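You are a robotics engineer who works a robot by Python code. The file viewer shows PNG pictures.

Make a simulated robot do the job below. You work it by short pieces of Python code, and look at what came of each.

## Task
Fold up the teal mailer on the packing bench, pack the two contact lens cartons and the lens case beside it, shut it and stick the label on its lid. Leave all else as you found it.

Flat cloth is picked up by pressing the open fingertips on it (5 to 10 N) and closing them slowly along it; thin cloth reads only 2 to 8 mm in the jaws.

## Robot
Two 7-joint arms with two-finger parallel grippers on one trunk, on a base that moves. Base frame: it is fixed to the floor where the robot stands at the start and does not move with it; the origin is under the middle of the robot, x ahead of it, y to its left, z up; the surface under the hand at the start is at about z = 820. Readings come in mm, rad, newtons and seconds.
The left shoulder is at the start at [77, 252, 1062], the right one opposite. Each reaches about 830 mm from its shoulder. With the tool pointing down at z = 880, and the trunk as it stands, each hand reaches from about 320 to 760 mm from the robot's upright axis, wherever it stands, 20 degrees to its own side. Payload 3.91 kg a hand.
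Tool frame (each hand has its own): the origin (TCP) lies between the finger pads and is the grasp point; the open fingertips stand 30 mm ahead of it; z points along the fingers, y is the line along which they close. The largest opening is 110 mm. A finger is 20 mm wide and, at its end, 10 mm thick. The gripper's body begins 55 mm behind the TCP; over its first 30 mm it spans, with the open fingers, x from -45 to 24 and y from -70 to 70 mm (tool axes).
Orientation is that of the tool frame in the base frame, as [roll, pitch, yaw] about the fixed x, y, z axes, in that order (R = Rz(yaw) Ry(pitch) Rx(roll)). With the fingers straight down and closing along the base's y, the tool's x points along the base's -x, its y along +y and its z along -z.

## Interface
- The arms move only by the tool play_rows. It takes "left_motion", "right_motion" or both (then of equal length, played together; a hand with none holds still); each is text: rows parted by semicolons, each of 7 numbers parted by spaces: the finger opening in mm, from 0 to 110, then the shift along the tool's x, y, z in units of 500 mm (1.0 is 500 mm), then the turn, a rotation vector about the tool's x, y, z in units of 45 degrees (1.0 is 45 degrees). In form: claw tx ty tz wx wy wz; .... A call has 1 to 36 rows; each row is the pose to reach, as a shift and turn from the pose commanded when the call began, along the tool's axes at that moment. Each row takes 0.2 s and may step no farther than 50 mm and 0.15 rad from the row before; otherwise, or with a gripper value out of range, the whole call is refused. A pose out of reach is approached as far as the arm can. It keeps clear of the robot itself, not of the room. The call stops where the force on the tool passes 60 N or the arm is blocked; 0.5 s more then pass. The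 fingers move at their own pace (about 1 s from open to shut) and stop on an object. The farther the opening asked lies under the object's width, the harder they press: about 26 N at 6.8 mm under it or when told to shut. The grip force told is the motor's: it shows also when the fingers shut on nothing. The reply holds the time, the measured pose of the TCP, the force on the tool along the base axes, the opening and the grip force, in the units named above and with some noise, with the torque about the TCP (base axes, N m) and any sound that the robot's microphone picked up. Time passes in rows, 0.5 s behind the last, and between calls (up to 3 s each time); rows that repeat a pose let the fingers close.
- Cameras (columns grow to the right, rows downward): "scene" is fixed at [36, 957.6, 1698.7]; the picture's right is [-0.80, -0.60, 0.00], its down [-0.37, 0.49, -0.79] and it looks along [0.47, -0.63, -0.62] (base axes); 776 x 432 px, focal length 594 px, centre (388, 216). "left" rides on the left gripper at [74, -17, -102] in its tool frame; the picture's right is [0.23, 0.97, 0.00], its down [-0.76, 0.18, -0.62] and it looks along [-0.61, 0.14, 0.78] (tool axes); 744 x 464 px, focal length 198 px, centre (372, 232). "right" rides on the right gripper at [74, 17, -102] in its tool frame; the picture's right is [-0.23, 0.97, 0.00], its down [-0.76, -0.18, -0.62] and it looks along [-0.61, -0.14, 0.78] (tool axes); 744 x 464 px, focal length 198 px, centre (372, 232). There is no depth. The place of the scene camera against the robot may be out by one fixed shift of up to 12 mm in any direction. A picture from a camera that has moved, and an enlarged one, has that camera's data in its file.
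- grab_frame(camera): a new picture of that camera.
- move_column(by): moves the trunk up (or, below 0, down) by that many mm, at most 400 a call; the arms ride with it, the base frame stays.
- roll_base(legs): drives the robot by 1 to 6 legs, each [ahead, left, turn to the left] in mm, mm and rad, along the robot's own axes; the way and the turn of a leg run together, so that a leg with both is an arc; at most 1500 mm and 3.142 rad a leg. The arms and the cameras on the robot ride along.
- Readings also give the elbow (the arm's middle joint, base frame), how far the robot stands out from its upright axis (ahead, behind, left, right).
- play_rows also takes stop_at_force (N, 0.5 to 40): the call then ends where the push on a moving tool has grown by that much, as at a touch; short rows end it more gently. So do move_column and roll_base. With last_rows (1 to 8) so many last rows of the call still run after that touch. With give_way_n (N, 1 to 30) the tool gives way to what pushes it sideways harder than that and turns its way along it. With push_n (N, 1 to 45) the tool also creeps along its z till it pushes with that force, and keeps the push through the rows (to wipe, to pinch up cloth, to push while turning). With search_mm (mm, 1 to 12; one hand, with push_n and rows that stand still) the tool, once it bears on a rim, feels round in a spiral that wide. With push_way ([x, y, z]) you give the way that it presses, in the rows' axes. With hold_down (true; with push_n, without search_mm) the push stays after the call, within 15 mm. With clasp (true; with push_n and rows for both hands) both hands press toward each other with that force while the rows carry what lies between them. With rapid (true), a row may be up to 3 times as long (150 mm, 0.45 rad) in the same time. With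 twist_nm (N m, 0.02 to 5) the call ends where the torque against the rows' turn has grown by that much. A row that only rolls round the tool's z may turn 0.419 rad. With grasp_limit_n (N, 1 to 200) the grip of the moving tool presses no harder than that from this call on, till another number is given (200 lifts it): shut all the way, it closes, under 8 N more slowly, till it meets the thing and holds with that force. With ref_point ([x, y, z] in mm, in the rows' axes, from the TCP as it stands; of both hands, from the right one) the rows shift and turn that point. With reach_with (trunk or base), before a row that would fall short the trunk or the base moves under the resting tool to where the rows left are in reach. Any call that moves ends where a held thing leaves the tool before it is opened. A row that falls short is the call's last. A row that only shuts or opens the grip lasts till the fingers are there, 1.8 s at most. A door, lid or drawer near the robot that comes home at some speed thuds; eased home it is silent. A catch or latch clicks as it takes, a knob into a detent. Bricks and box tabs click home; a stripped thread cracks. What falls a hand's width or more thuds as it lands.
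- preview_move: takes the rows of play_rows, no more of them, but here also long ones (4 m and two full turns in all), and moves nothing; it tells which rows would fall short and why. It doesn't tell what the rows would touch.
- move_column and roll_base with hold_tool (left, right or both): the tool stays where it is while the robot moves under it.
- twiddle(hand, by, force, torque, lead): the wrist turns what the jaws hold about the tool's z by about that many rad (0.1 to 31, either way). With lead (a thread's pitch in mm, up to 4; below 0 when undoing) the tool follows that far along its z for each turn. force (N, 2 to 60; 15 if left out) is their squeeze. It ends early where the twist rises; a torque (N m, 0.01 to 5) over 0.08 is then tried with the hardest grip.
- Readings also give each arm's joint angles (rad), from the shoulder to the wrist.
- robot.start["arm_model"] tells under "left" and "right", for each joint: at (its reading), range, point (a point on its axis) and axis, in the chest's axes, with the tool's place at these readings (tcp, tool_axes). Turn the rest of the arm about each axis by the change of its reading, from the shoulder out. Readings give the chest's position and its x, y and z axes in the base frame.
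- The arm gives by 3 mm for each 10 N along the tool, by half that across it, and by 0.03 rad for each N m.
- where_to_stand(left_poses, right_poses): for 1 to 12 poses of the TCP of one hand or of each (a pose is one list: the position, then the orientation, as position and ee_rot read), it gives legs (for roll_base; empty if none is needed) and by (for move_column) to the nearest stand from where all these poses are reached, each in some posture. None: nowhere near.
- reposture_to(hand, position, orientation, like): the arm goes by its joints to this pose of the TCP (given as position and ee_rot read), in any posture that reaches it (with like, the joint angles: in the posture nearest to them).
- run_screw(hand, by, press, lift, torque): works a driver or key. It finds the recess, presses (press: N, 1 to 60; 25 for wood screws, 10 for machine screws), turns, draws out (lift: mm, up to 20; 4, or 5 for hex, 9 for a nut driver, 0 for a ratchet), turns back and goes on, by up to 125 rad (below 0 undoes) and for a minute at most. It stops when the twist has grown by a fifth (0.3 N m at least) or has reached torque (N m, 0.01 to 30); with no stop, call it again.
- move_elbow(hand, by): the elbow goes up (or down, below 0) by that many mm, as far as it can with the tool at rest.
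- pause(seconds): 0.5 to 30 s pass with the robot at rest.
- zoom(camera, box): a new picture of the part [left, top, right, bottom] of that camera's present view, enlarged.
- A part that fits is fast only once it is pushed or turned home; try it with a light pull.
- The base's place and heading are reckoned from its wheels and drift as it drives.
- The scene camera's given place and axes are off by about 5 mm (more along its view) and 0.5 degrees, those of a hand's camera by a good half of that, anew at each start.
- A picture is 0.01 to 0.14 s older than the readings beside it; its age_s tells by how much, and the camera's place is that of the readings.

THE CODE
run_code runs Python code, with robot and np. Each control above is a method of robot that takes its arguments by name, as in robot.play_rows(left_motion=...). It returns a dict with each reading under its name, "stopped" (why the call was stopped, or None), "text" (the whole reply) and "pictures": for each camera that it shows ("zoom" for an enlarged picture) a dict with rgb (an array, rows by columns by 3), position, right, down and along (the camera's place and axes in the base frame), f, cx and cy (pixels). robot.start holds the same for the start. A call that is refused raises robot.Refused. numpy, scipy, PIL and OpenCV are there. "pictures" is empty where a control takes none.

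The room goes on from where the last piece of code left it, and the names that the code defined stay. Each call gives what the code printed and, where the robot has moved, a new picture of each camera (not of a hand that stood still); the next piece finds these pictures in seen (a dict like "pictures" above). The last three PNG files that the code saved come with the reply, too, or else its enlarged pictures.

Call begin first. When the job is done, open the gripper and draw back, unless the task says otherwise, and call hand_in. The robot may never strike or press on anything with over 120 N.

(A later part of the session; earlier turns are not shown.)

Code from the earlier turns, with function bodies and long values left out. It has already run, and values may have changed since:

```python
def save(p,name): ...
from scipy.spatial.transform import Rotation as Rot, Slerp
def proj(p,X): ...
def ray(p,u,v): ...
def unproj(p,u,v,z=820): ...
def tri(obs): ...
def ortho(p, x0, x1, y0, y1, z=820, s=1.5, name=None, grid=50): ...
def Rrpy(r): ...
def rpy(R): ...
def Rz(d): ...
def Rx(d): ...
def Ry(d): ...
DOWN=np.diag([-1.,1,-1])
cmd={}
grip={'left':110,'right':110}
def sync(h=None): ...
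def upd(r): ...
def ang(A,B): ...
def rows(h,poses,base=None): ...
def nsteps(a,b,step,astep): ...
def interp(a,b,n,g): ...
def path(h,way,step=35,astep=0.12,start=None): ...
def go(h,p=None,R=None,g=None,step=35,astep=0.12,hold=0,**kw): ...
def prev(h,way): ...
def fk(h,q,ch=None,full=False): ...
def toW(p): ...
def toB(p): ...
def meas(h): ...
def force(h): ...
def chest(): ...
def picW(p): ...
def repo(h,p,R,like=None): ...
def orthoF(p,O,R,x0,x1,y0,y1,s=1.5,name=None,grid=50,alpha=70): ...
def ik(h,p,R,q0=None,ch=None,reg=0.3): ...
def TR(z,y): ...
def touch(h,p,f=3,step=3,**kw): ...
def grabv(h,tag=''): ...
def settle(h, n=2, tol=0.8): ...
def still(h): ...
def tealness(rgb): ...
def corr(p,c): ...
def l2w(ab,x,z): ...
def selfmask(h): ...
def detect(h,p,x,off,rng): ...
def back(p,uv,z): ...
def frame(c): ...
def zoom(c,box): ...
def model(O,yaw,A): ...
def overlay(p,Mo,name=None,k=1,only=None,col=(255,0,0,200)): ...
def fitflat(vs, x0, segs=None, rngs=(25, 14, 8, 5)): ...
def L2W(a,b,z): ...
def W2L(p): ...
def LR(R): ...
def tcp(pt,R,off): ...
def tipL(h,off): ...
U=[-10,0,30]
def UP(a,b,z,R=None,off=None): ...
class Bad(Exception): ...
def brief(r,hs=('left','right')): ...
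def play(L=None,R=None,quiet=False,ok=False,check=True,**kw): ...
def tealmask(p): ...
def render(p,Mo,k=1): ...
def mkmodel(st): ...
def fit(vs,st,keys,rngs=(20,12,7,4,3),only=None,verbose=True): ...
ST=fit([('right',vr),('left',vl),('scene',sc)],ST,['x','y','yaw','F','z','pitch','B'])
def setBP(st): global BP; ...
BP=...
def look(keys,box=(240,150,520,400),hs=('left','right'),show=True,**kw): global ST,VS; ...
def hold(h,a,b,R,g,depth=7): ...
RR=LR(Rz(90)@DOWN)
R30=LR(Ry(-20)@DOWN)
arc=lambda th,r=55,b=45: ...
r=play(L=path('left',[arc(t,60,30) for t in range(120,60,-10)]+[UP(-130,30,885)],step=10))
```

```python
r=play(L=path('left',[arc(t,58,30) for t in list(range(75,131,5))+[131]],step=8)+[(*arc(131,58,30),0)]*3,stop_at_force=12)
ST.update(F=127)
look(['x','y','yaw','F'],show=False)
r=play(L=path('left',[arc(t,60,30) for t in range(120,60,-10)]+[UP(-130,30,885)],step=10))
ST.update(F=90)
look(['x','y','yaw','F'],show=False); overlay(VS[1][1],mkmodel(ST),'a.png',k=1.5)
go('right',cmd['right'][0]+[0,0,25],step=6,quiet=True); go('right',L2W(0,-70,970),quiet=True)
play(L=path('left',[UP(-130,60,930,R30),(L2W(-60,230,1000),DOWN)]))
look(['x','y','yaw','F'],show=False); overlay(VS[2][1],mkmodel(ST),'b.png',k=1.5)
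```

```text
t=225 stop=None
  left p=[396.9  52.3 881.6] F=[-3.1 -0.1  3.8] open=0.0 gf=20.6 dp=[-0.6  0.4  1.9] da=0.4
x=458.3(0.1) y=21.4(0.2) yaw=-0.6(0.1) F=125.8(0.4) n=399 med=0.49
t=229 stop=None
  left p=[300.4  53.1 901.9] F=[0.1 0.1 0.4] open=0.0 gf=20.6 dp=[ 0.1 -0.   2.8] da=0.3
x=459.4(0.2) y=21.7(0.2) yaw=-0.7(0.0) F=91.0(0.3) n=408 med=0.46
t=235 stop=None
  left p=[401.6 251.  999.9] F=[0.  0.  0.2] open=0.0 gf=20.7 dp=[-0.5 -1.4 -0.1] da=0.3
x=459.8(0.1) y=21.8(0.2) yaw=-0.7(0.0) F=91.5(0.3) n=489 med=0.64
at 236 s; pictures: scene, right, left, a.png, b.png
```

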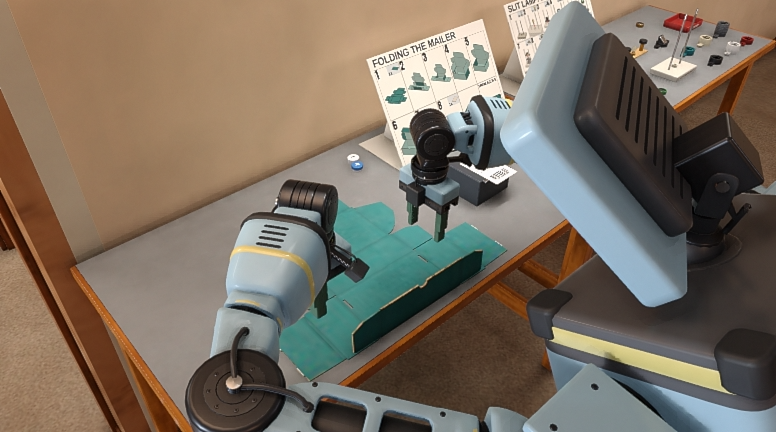

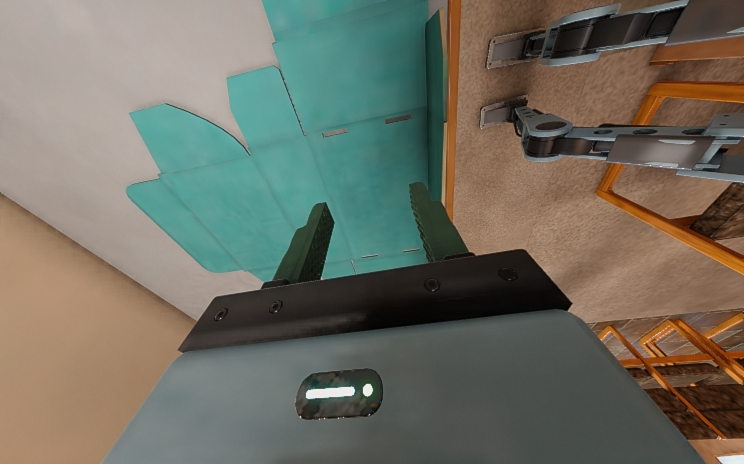

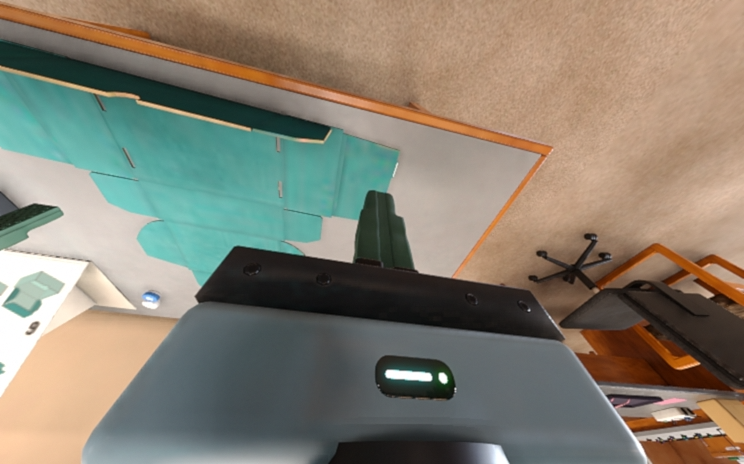

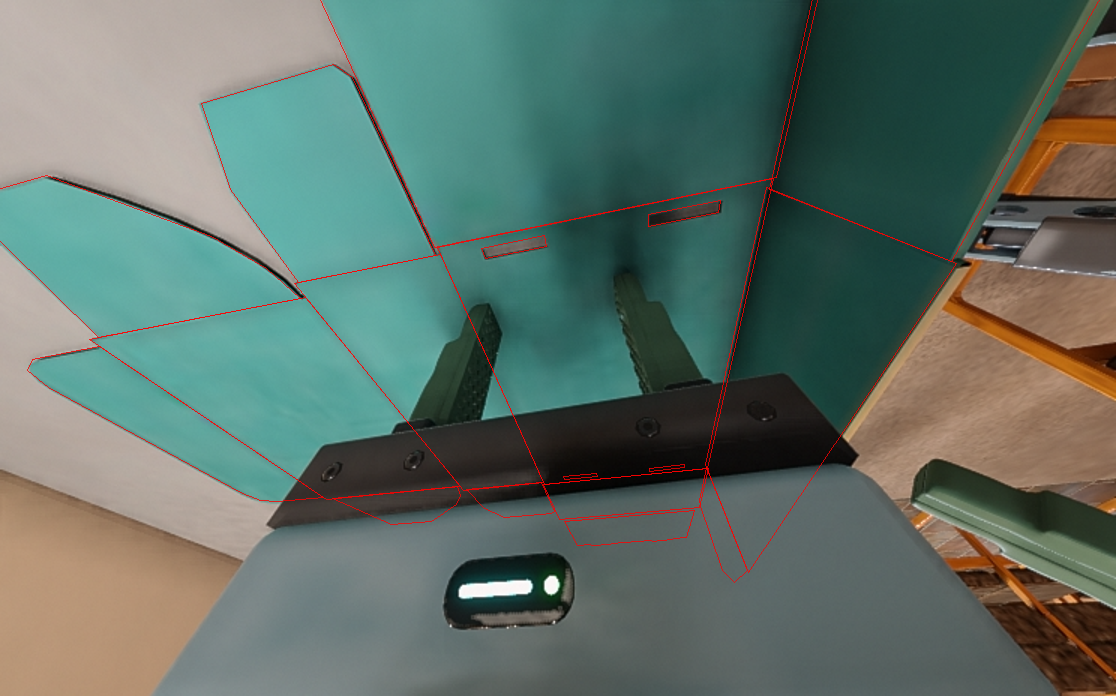

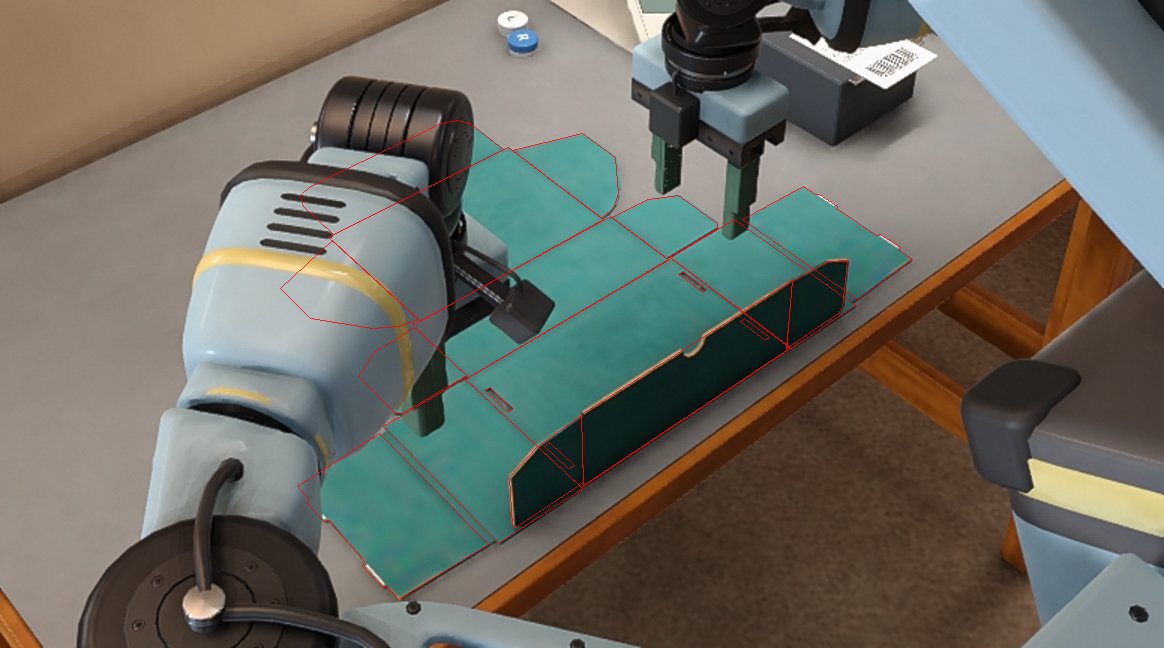

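```python
def relpose(h):
    return W2L(cmd[h][0]),Rz(-BP[2])@cmd[h][1]
def slide(h,B1,dz=0,step=10,astep=0.05,**kw):
    global BP
    pl,Rl=relpose(h); B0=np.array(BP); B1=np.array(B1,float)
    n=int(max(np.linalg.norm(B1[:2]-B0[:2])/step,abs(np.radians(B1[2]-B0[2]))/astep,1))+1; P=[]
    for t in np.linspace(0,1,n+1)[1:]:
        BP=B0+(B1-B0)*t; P.append((L2W(*pl)+[0,0,dz],LR(Rl),grip[h]))
    BP=B0
    r=play(**{h[0].upper():P},**kw); BP=B1; ST.update(x=B1[0],y=B1[1],yaw=B1[2]); return r
RR=LR(Rz(90)@DOWN)
go('left',[380,380,1020],quiet=True)
go('right',L2W(-70,-40,945),RR,36,quiet=True); settle('right'); go('right',L2W(-70,-40,880),step=12,quiet=True); settle('right')
go('right',g=0,hold=6)
slide('right',[485,5,45],dz=0.5)
look(['x','y','yaw','F'],show=True,box=(200,150,520,420))
```

```text
t=243 stop=None
  right p=[389.4 -17.3 880.3] F=[ 0.7 -0.9  0.1] open=2.6 gf=26.0 dp=[0.1 0.  0.3] da=0.3
t=247 stop=None
  right p=[464.9 -73.  879.6] F=[1.  0.1 0.8] open=2.6 gf=26.3 dp=[ 1.1 -0.2 -0.9] da=0.4
x=482.9(0.2) y=3.5(0.2) yaw=44.8(0.0) F=92.3(0.2) n=386 med=0.49
at 247 s; pictures: scene, right, left, a.png, b.png, c.png
```

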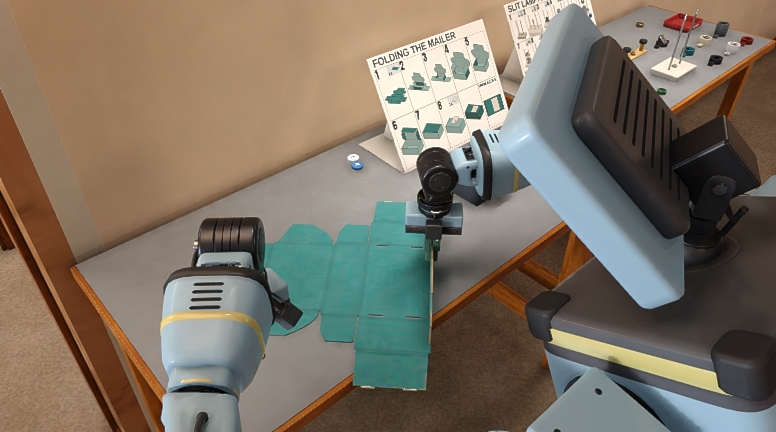

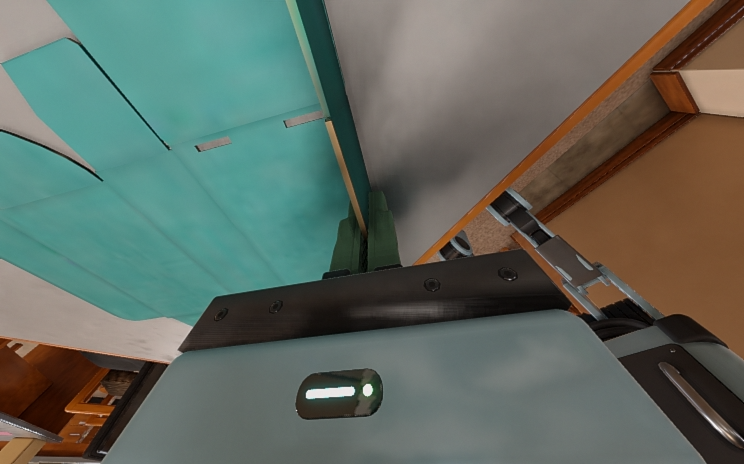

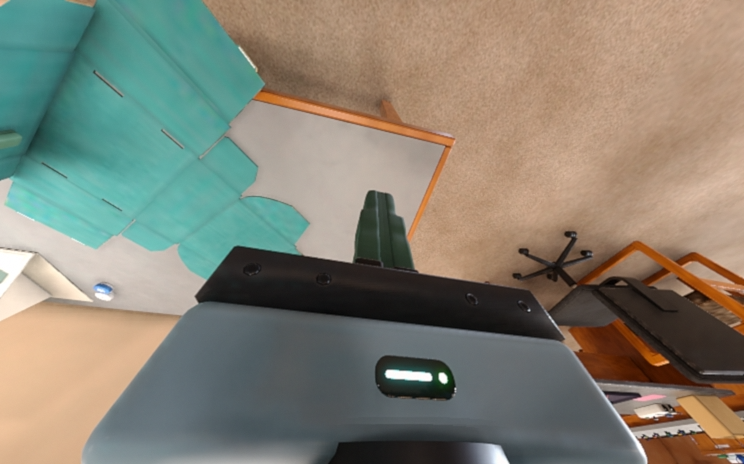

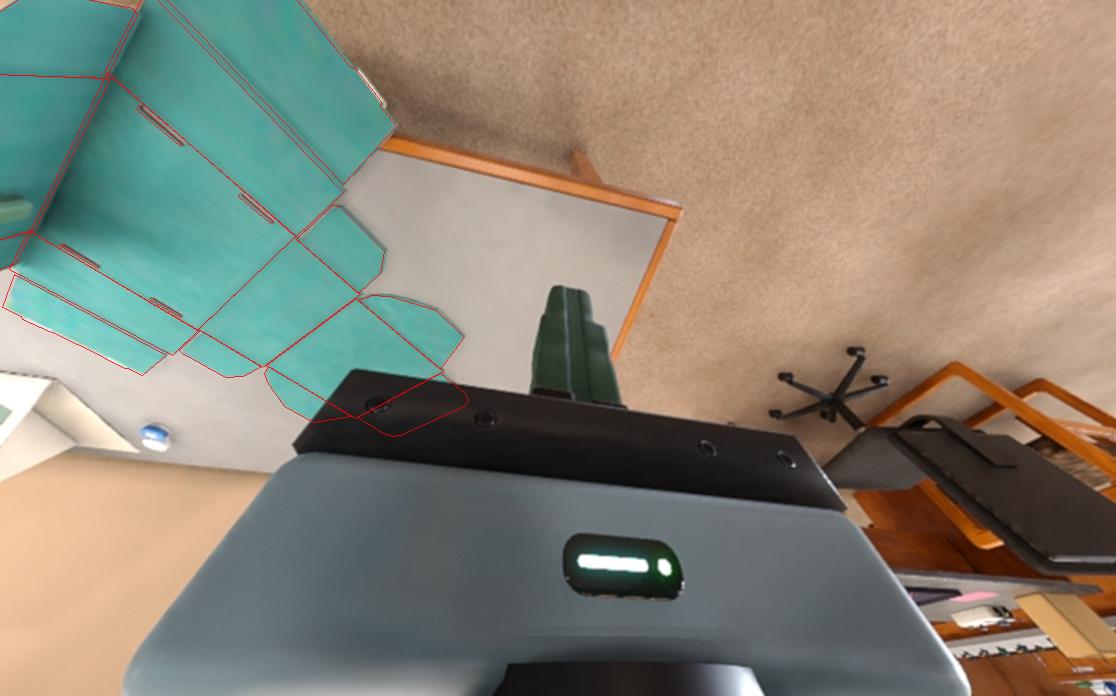

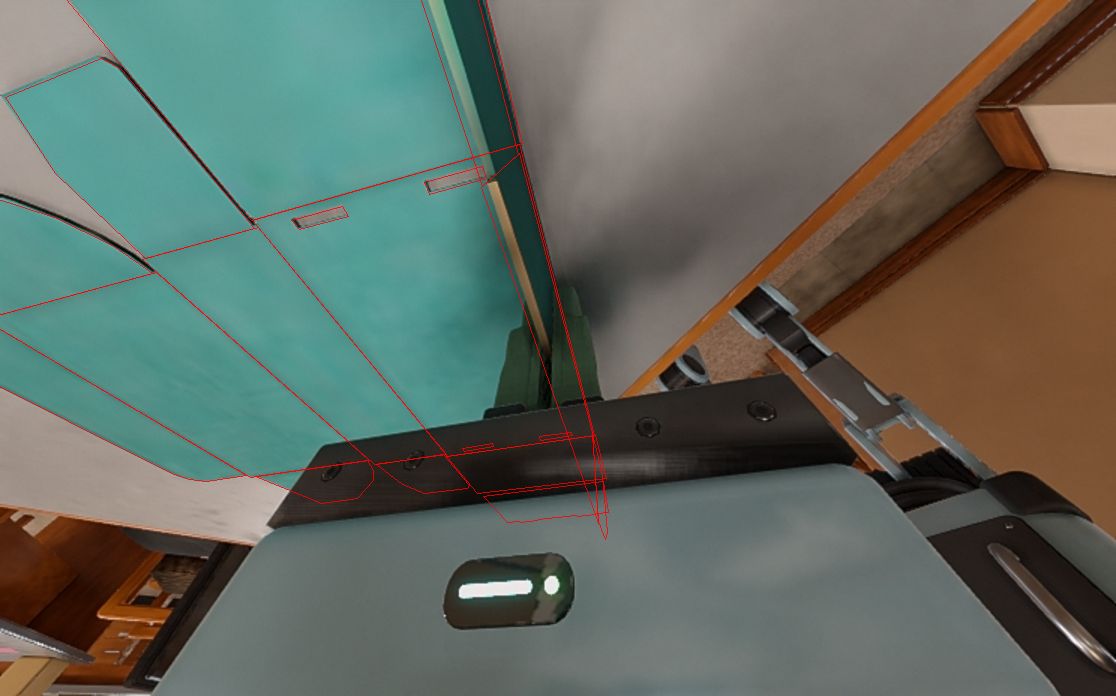

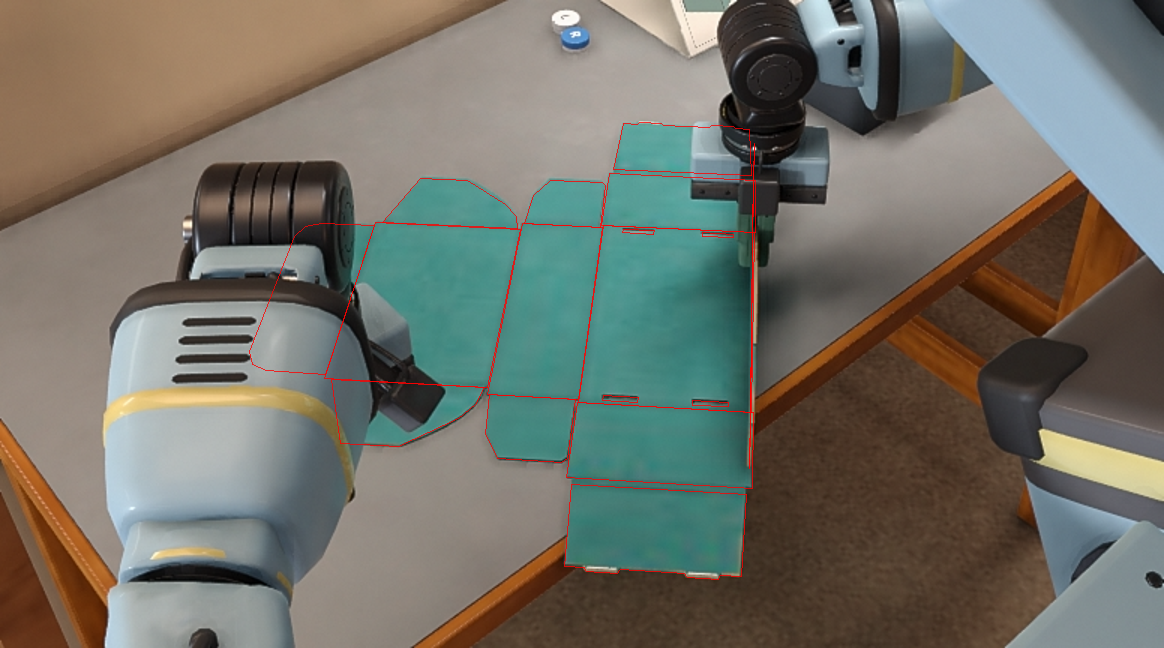

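```python
def ev(t): return np.array([np.cos(np.radians(t)),0,np.sin(np.radians(t))])
def nv(t): return np.array([-np.sin(np.radians(t)),0,np.cos(np.radians(t))])
def lidpt(th,b=125,off=14,r=83,k=0.57):
    dl=k*min(th,23+0.115*th)
    return np.array([69.5,b,822])+75*ev(th)+r*ev(th+dl)-off*nv(th+dl)
TIP=[0,0,30]
def ikchain(h,poses,q0=None):
    out=[]
    for p,R in poses:
        q0,e=ik(h,p,R,q0); P,RR_,pts_,_=fk(h,q0,full=True); print(np.round(q0,2).tolist(),'err %.1f'%e,'elbow',pts_[3],'wrist',pts_[5])
for name,Rl in (('down45',Rx(-45)@Rz(-90)@DOWN),('up28',Rx(-62)@Rz(90)@DOWN)):
    print(name,Rl[:,2],Rl[:,0])
    ikchain('left',[(tcp(L2W(*lidpt(t)),LR(Rl),TIP),LR(Rl)) for t in (10,45,90,128)])
```

```text
down45 [ 0.  -0.7 -0.7] [-0.   0.7 -0.7]
[1.67, 0.83, -1.39, 1.4, 1.6, -0.68, -0.37] err 0.0 elbow [ 173.8  498.6 1049.2] wrist [446.3 362.5 999.6]
[1.82, 0.9, -1.37, 1.68, 1.46, -0.82, -0.04] err 0.0 elbow [ 166.8  516.5 1089.1] wrist [ 409.3  325.8 1096.5]
[1.86, 0.87, -1.34, 2.05, 1.19, -0.98, 0.45] err 0.0 elbow [ 175.8  509.4 1097.5] wrist [ 324.7  241.8 1135.6]
[1.73, 0.74, -1.38, 2.25, 0.85, -1.1, 0.78] err 0.0 elbow [ 197.6  474.8 1057.9] wrist [ 256.   173.6 1090.9]
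up28 [ 0.  -0.9 -0.5] [-0.  -0.5  0.9]
[1.69, 0.9, -1.61, 1.42, 2.33, -0.26, 2.12] err 0.0 elbow [ 158.4  515.4 1054.9] wrist [419.  390.  947.3]
[2.29, 0.93, -2.19, 1.75, 2.07, -0.06, 2.71] err 0.0 elbow [ 159.3  524.6 1171.6] wrist [ 382.   353.3 1044.1]
[2.69, 0.7, -2.57, 2.15, 2.82, 0.35, 2.27] err 0.0 elbow [ 169.1  474.9 1274.3] wrist [ 297.4  269.2 1083.3]
[2.58, 0.45, -2.57, 2.32, 2.86, 0.76, 2.32] err 0.8 elbow [ 218.   403.5 1271.1] wrist [ 229.   201.7 1037.9]
at 247 s; pictures: none, as the robot has not moved
```

```python
def rotabout(h,piv,ax,deg,step=4,g=None,start=None):
    p0,R0=start or cmd[h]; piv=L2W(*piv); ax=Rz(BP[2])@np.array(ax,float); n=int(np.ceil(abs(deg)/step)); P=[]
    for t in np.linspace(0,deg,n+1)[1:]:
        Q=Rot.from_rotvec(ax*np.radians(t)).as_matrix(); P.append((piv+Q@(p0-piv),Q@R0,grip[h] if g is None else g))
    return P
R0pose=cmd['right']
RA=LR(Rx(-45)@Rz(-90)@DOWN)
def LP(pt,R=None,off=TIP):
    R=RA if R is None else R; return (tcp(L2W(*pt),R,off),R)
play(L=path('left',[LP((220,230,950)),LP((220,200,880))]))
play(R=rotabout('right',(-71.5,0,821),(0,1,0),-32,step=3))
ST.update(pitch=-15,z=18,B=-7,L=-3,F=107)
look(['x','y','yaw','F','pitch','z','B','L'],box=(200,150,520,420),rngs=(30,20,12,7,4,3))
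```

```text
t=251 stop=None
  left p=[480.6 315.9 900.1] F=[ 0.4  0.9 -1. ] open=0.0 gf=20.2 dp=[-2.5  0.4 -1.1] da=0.2
t=253 stop=None
  right p=[441.6 -96.8 874.9] F=[ 0.1 -0.2 -1.3] open=2.6 gf=25.9 dp=[ 0.7 -1.3  1.2] da=0.3
x=482.6(0.2) y=1.6(0.2) yaw=45.2(0.0) F=107.4(0.8) pitch=-0.1(0.2) z=3.3(0.2) B=-1.7(0.6) L=1.0(0.4) n=458 med=0.64
at 254 s; pictures: scene, right, left, a.png, b.png, c.png
```

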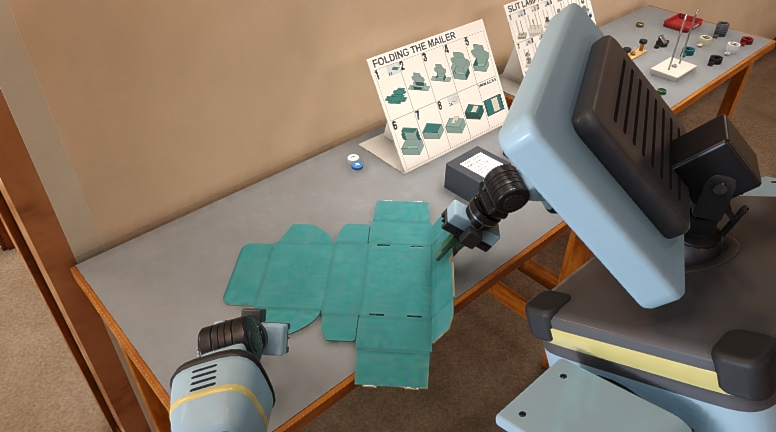

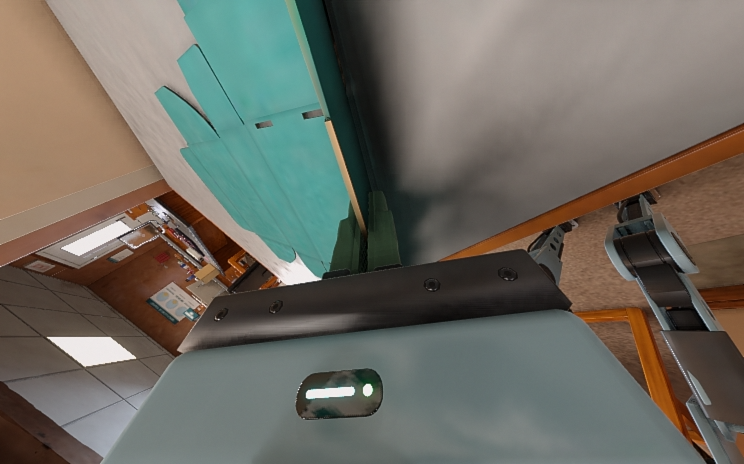

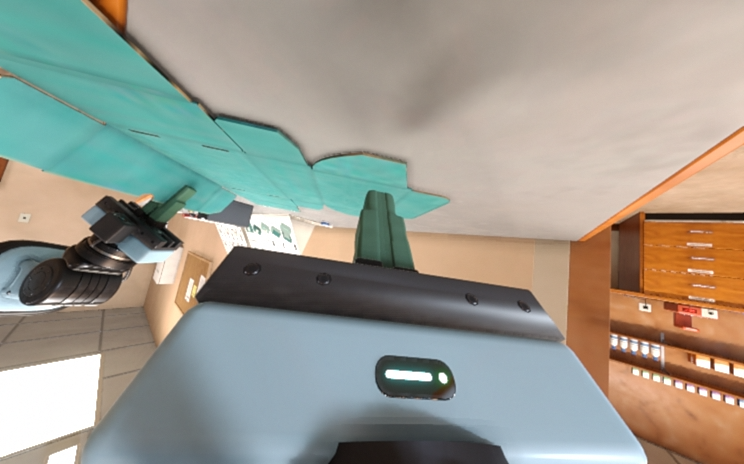

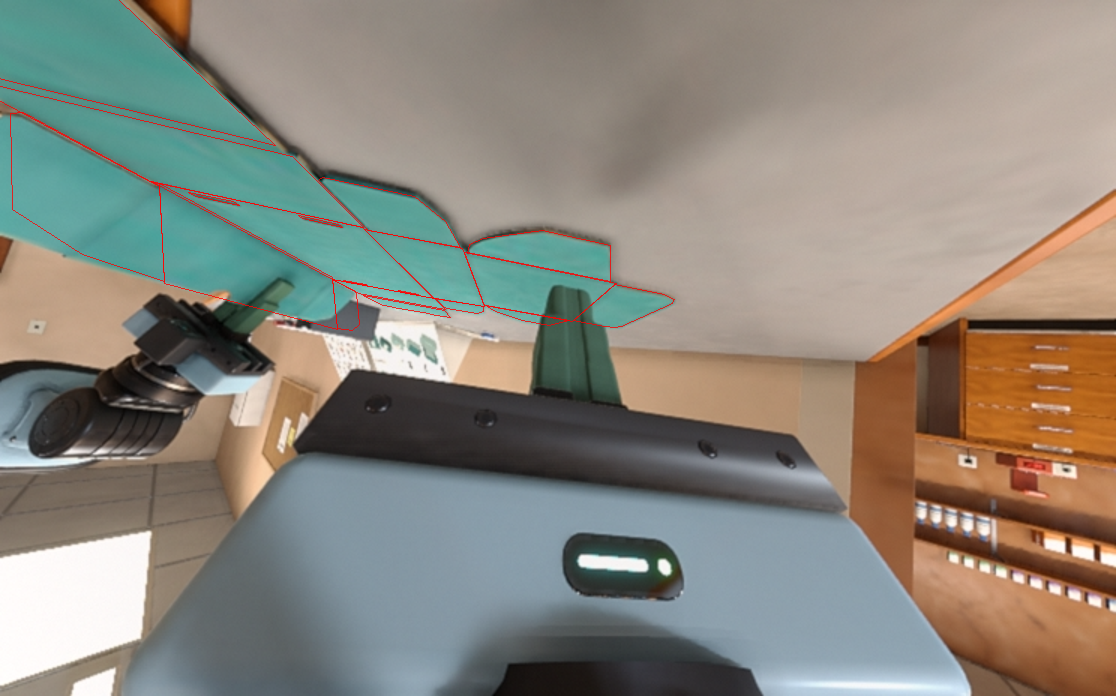

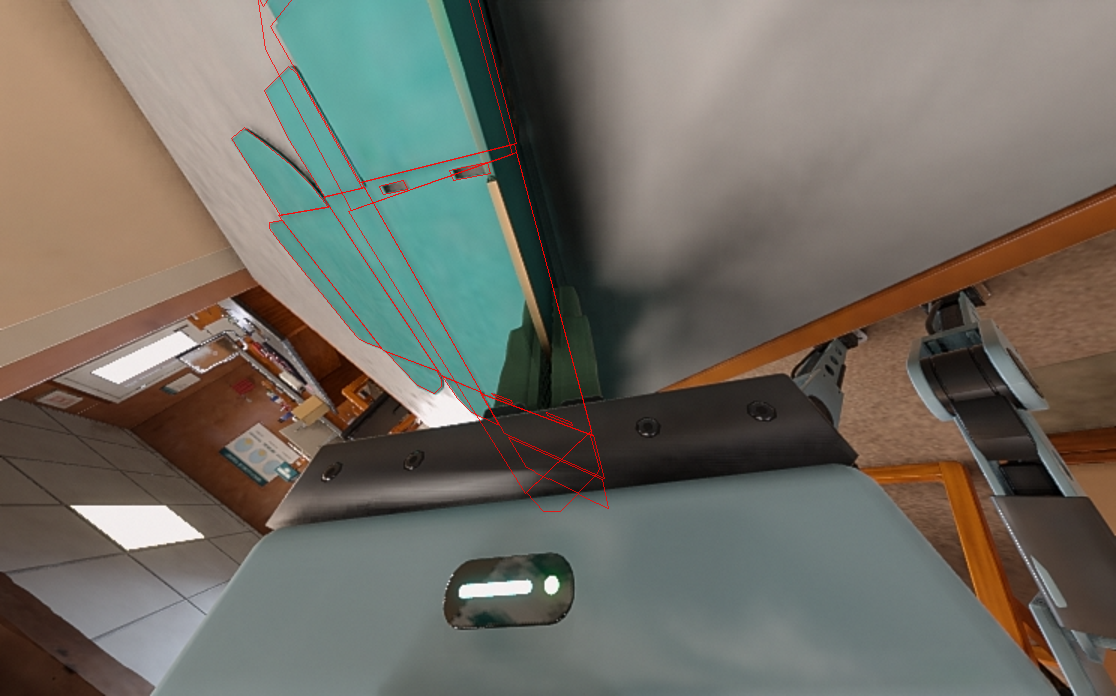

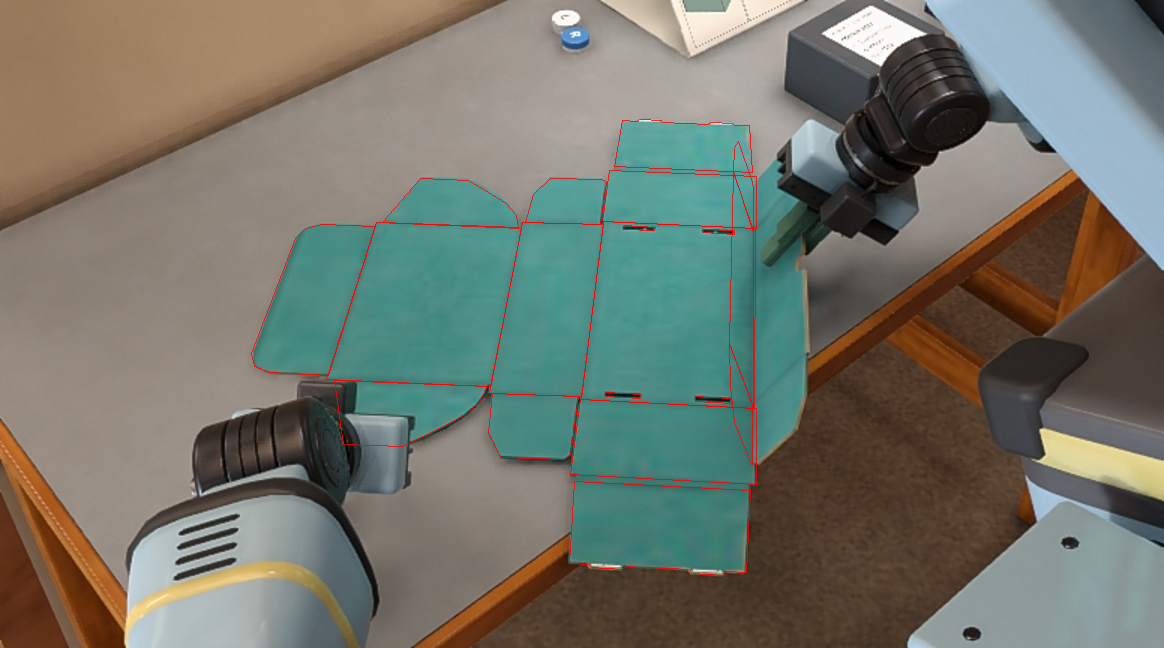

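```python
BP=np.array([485,5,45.]); ST.update(pitch=0,z=0,B=0,L=0,F=90)
play(L=path('left',[LP((220,230,960))]),quiet=True)
go('left',[330,400,1000],Ry(-25)@DOWN,quiet=True)
play(R=rotabout('right',(-71.5,0,821),(0,1,0),32,step=4))
slide('right',[472,0,91])
go('right',g=36,hold=4,quiet=True); go('right',cmd['right'][0]+[0,0,70],step=15,quiet=True)
look(['x','y','yaw','F'],box=(200,150,520,420),rngs=(20,12,7,4,3))
```

```text
t=260 stop=None
  right p=[463.8 -74.3 881.9] F=[-0.5  0.2 -0.2] open=2.6 gf=26.1 dp=[-0.2 -1.9 -0. ] da=0.4
t=263 stop=None
  right p=[511.2 -69.9 881.2] F=[ 0.3  0.6 -0.1] open=2.6 gf=26.0 dp=[-1.9 -1.1 -0.7] da=0.3
x=471.7(0.2) y=-3.0(0.1) yaw=90.9(0.0) F=81.4(0.2) n=463 med=0.56
at 267 s; pictures: scene, right, left, a.png, b.png, c.png
```

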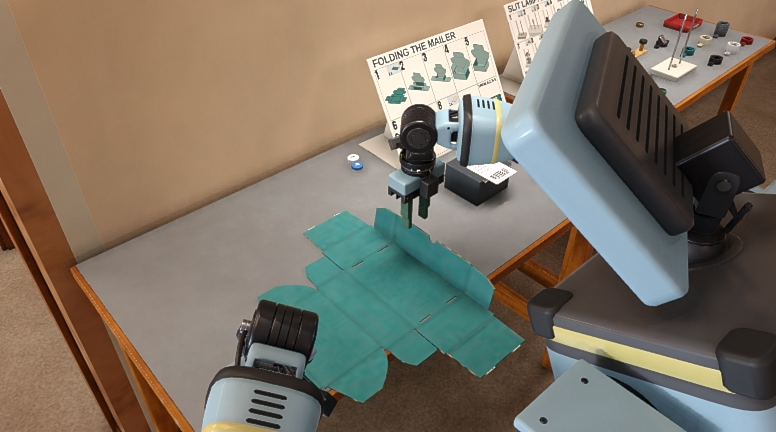

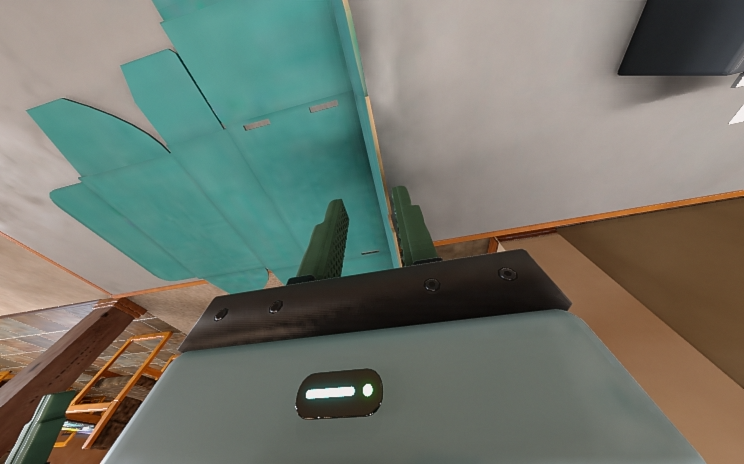

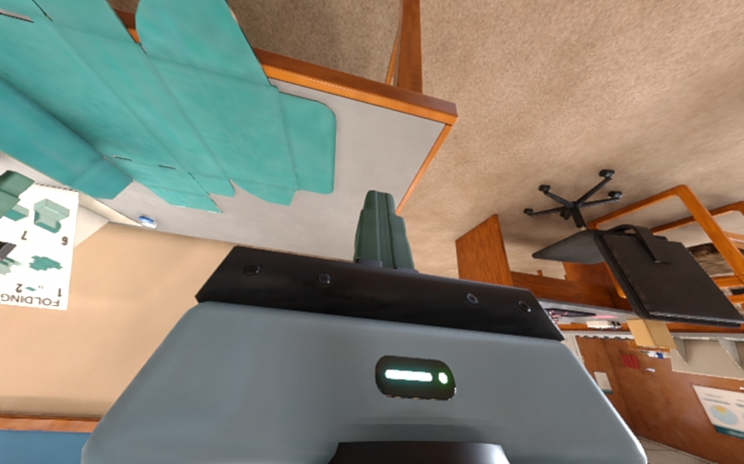

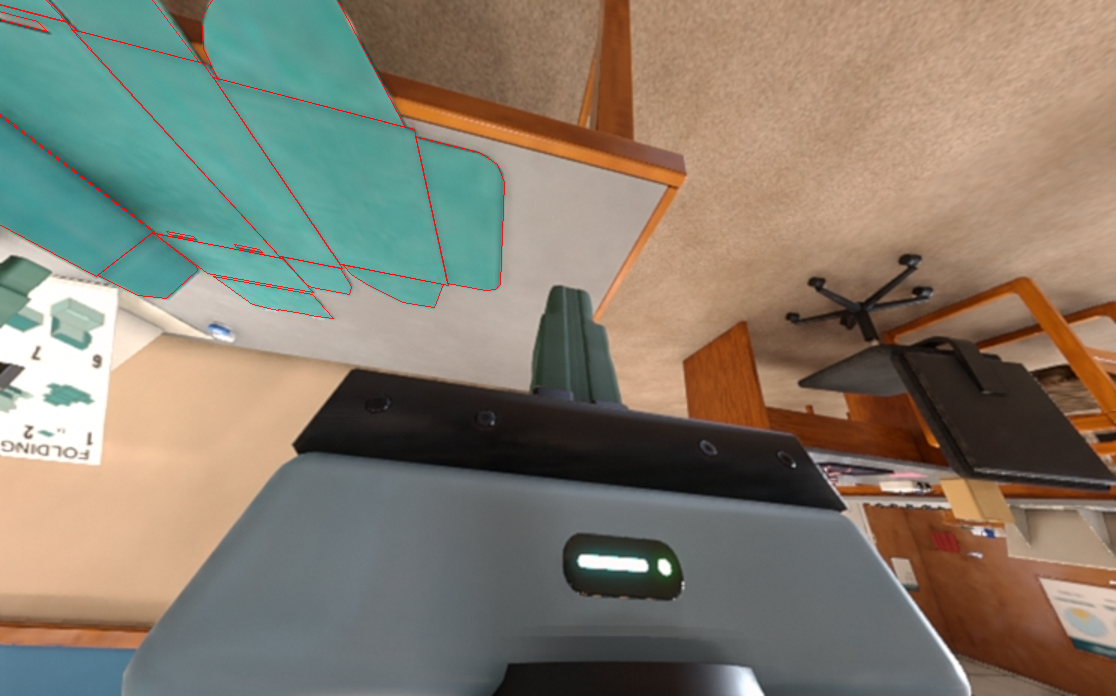

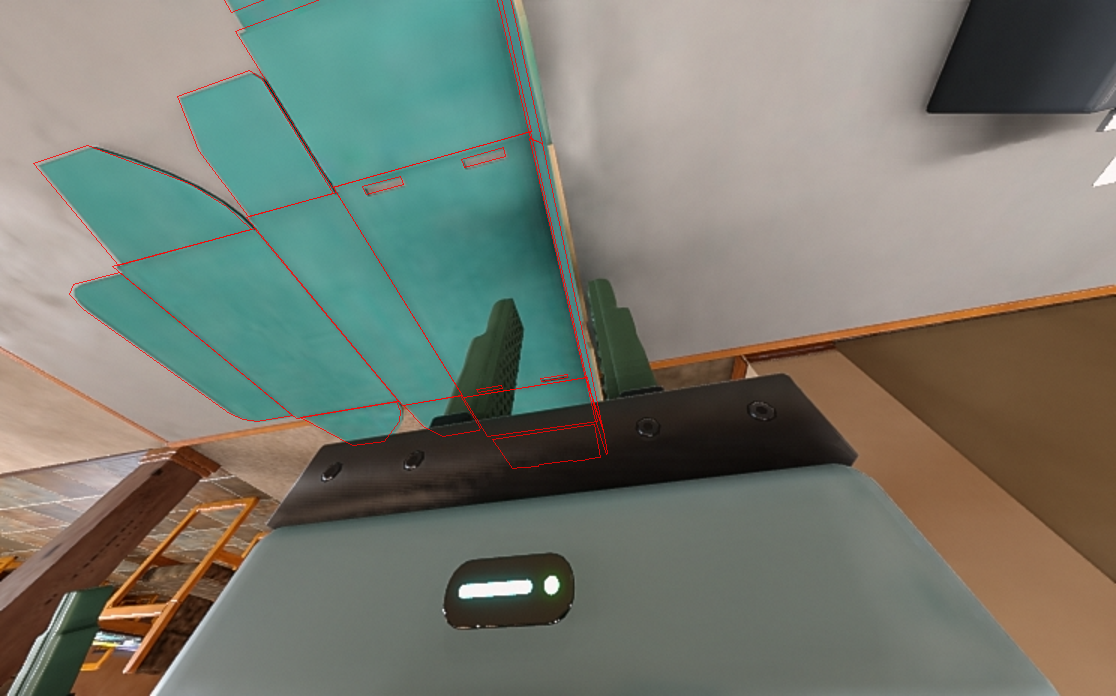

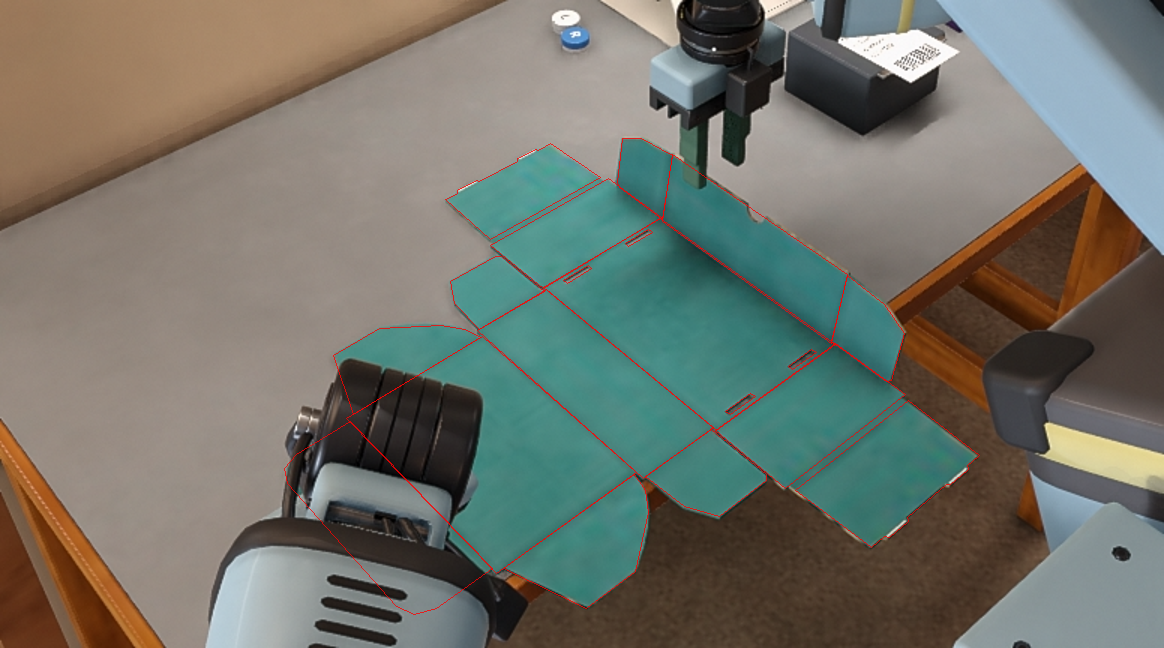

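```python
RH=LR(Ry(-15)@DOWN); LOW=[10,0,30]
go('right',tcp(L2W(-15,0,930),RH,LOW),RH,100,quiet=True)
go('right',tcp(L2W(-25,0,835),RH,LOW),quiet=True,step=20); settle('right')
go('right',tcp(L2W(-25,0,813),RH,LOW),step=4,hold=2)
RA=LR(Rx(-45)@Rz(-90)@DOWN); RA2=LR(Rx(-20)@Rz(-90)@DOWN)
print(np.round(RA,2))
way=[LP((225,160,930),RA2,U),LP((225,190,850),RA2,U),LP((225,185,790),LR(Rx(-35)@Rz(-90)@DOWN),U),LP((225,160,772),RA,U)]
ikchain('left',way+[LP((225,130,775),RA,U)]+[LP(lidpt(t)) for t in (10,45,90)])
play(L=path('left',way)); settle('left')
play(L=path('left',[LP((225,130,775),RA,U)],step=8),stop_at_force=5); print(tipL('left',U))
```

```text
t=274 stop=None
  right p=[471.  -25.8 855.4] F=[-3.2 -3.4 18.6] open=100.2 gf=0.1 dp=[-1.   0.3 10.8] da=0.3
[[-0.7 -0.   0.7]
 [-0.   1.   0. ]
 [-0.7 -0.  -0.7]]
[1.96, 0.92, -1.49, 2.4, 1.2, -1.59, 1.48] err 0.0 elbow [ 164.6  520.9 1120.1] wrist [ 223.6  218.3 1133.3]
[1.78, 0.93, -1.63, 2.46, 0.92, -1.52, 1.57] err 0.0 elbow [ 154.9  523.1 1077.3] wrist [ 193.6  217.9 1053.3]
[1.57, 0.91, -1.81, 2.44, 0.3, -1.49, 1.71] err 0.0 elbow [ 139.4  519.2 1027.3] wrist [148.9 217.2 964.5]
[1.5, 0.88, -1.87, 2.35, 0.02, -1.45, 1.77] err 0.0 elbow [ 135.7  512.9 1008.2] wrist [145.7 217.1 920.5]
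[1.54, 0.87, -1.84, 2.28, 0.08, -1.39, 1.74] err 0.0 elbow [ 143.8  510.2 1016.2] wrist [175.6 217.6 923.5]
[1.69, 0.92, -1.74, 2.4, 0.3, -1.46, 1.65] err 0.0 elbow [ 149.7  521.1 1054.5] wrist [187.7 219.8 999.6]
[1.88, 0.74, -1.57, 2.45, 0.63, -1.7, 1.66] err 0.0 elbow [ 202.7  476.  1093.2] wrist [ 188.5  167.7 1096.5]
[1.95, 0.31, -1.49, 2.23, 0.76, -1.89, 1.76] err 0.0 elbow [ 264.8  346.7 1108. ] wrist [ 190.3   48.5 1135.6]
t=278 stop=None
  left p=[278.7 219.  786.5] F=[ 0.9 -0.3 -0.3] open=0.0 gf=20.6 dp=[-1.2 -0.1  0.4] da=0.4
t=281 stop=None
  left p=[311.5 220.3 788.9] F=[-0.2  0.2  0.6] open=0.0 gf=20.7 dp=[ 1.6  0.7 -0.2] da=0.3
[225.8 128.4 774.8]
at 281 s; pictures: scene, right, left
```

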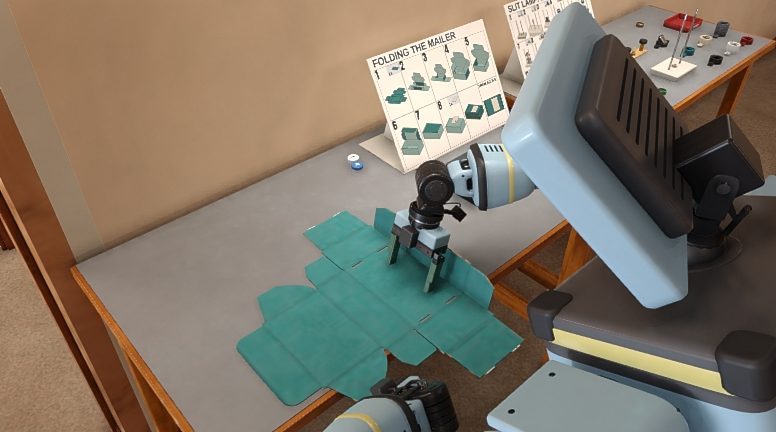

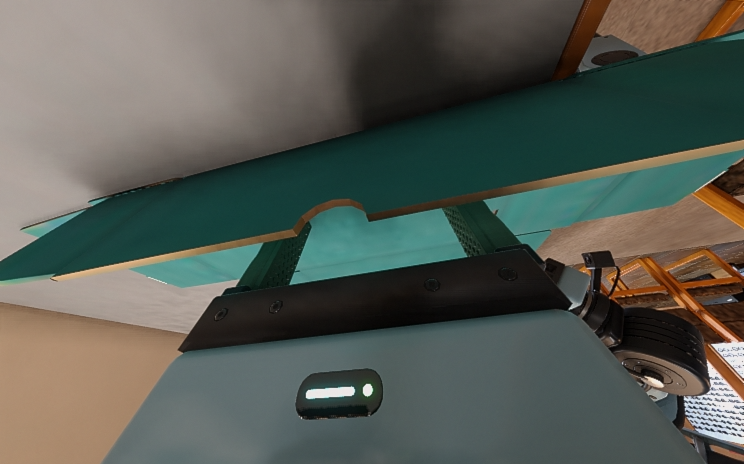

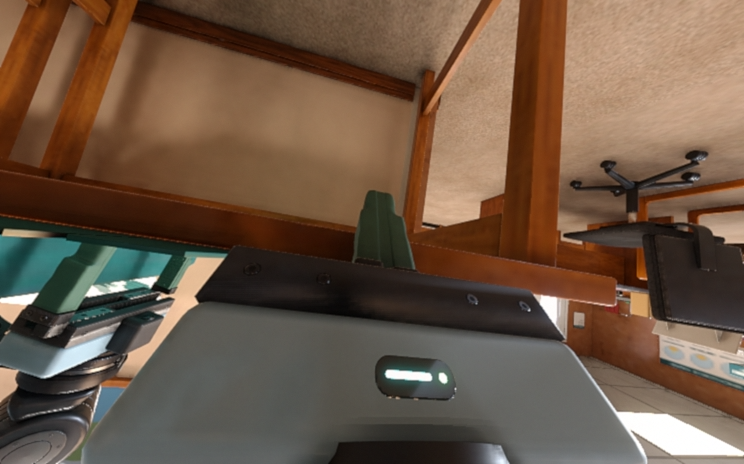

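```python
r=play(L=path('left',[LP((225,130,838),RA,U),LP((218,125,870),RA,U)]+[LP(lidpt(t,off=26)) for t in (25,30,35,40)],step=8),stop_at_force=6)
ST.update(B=35,L=15,LFl=15)
look(['x','y','yaw','B','L','LFl'],box=(200,120,520,420),rngs=(30,20,12,7,4,3))
```

```text
t=288 stop=None
  left p=[322.7 191.2 943. ] F=[-1.2  1.4 -1.5] open=0.0 gf=20.2 dp=[ 0.2  1.3 -2.4] da=0.4
x=472.6(0.2) y=-1.2(0.1) yaw=90.5(0.0) B=29.6(0.4) L=7.3(0.7) LFl=144.8(0.7) n=337 med=0.54
at 288 s; pictures: scene, left, a.png, b.png, c.png
```

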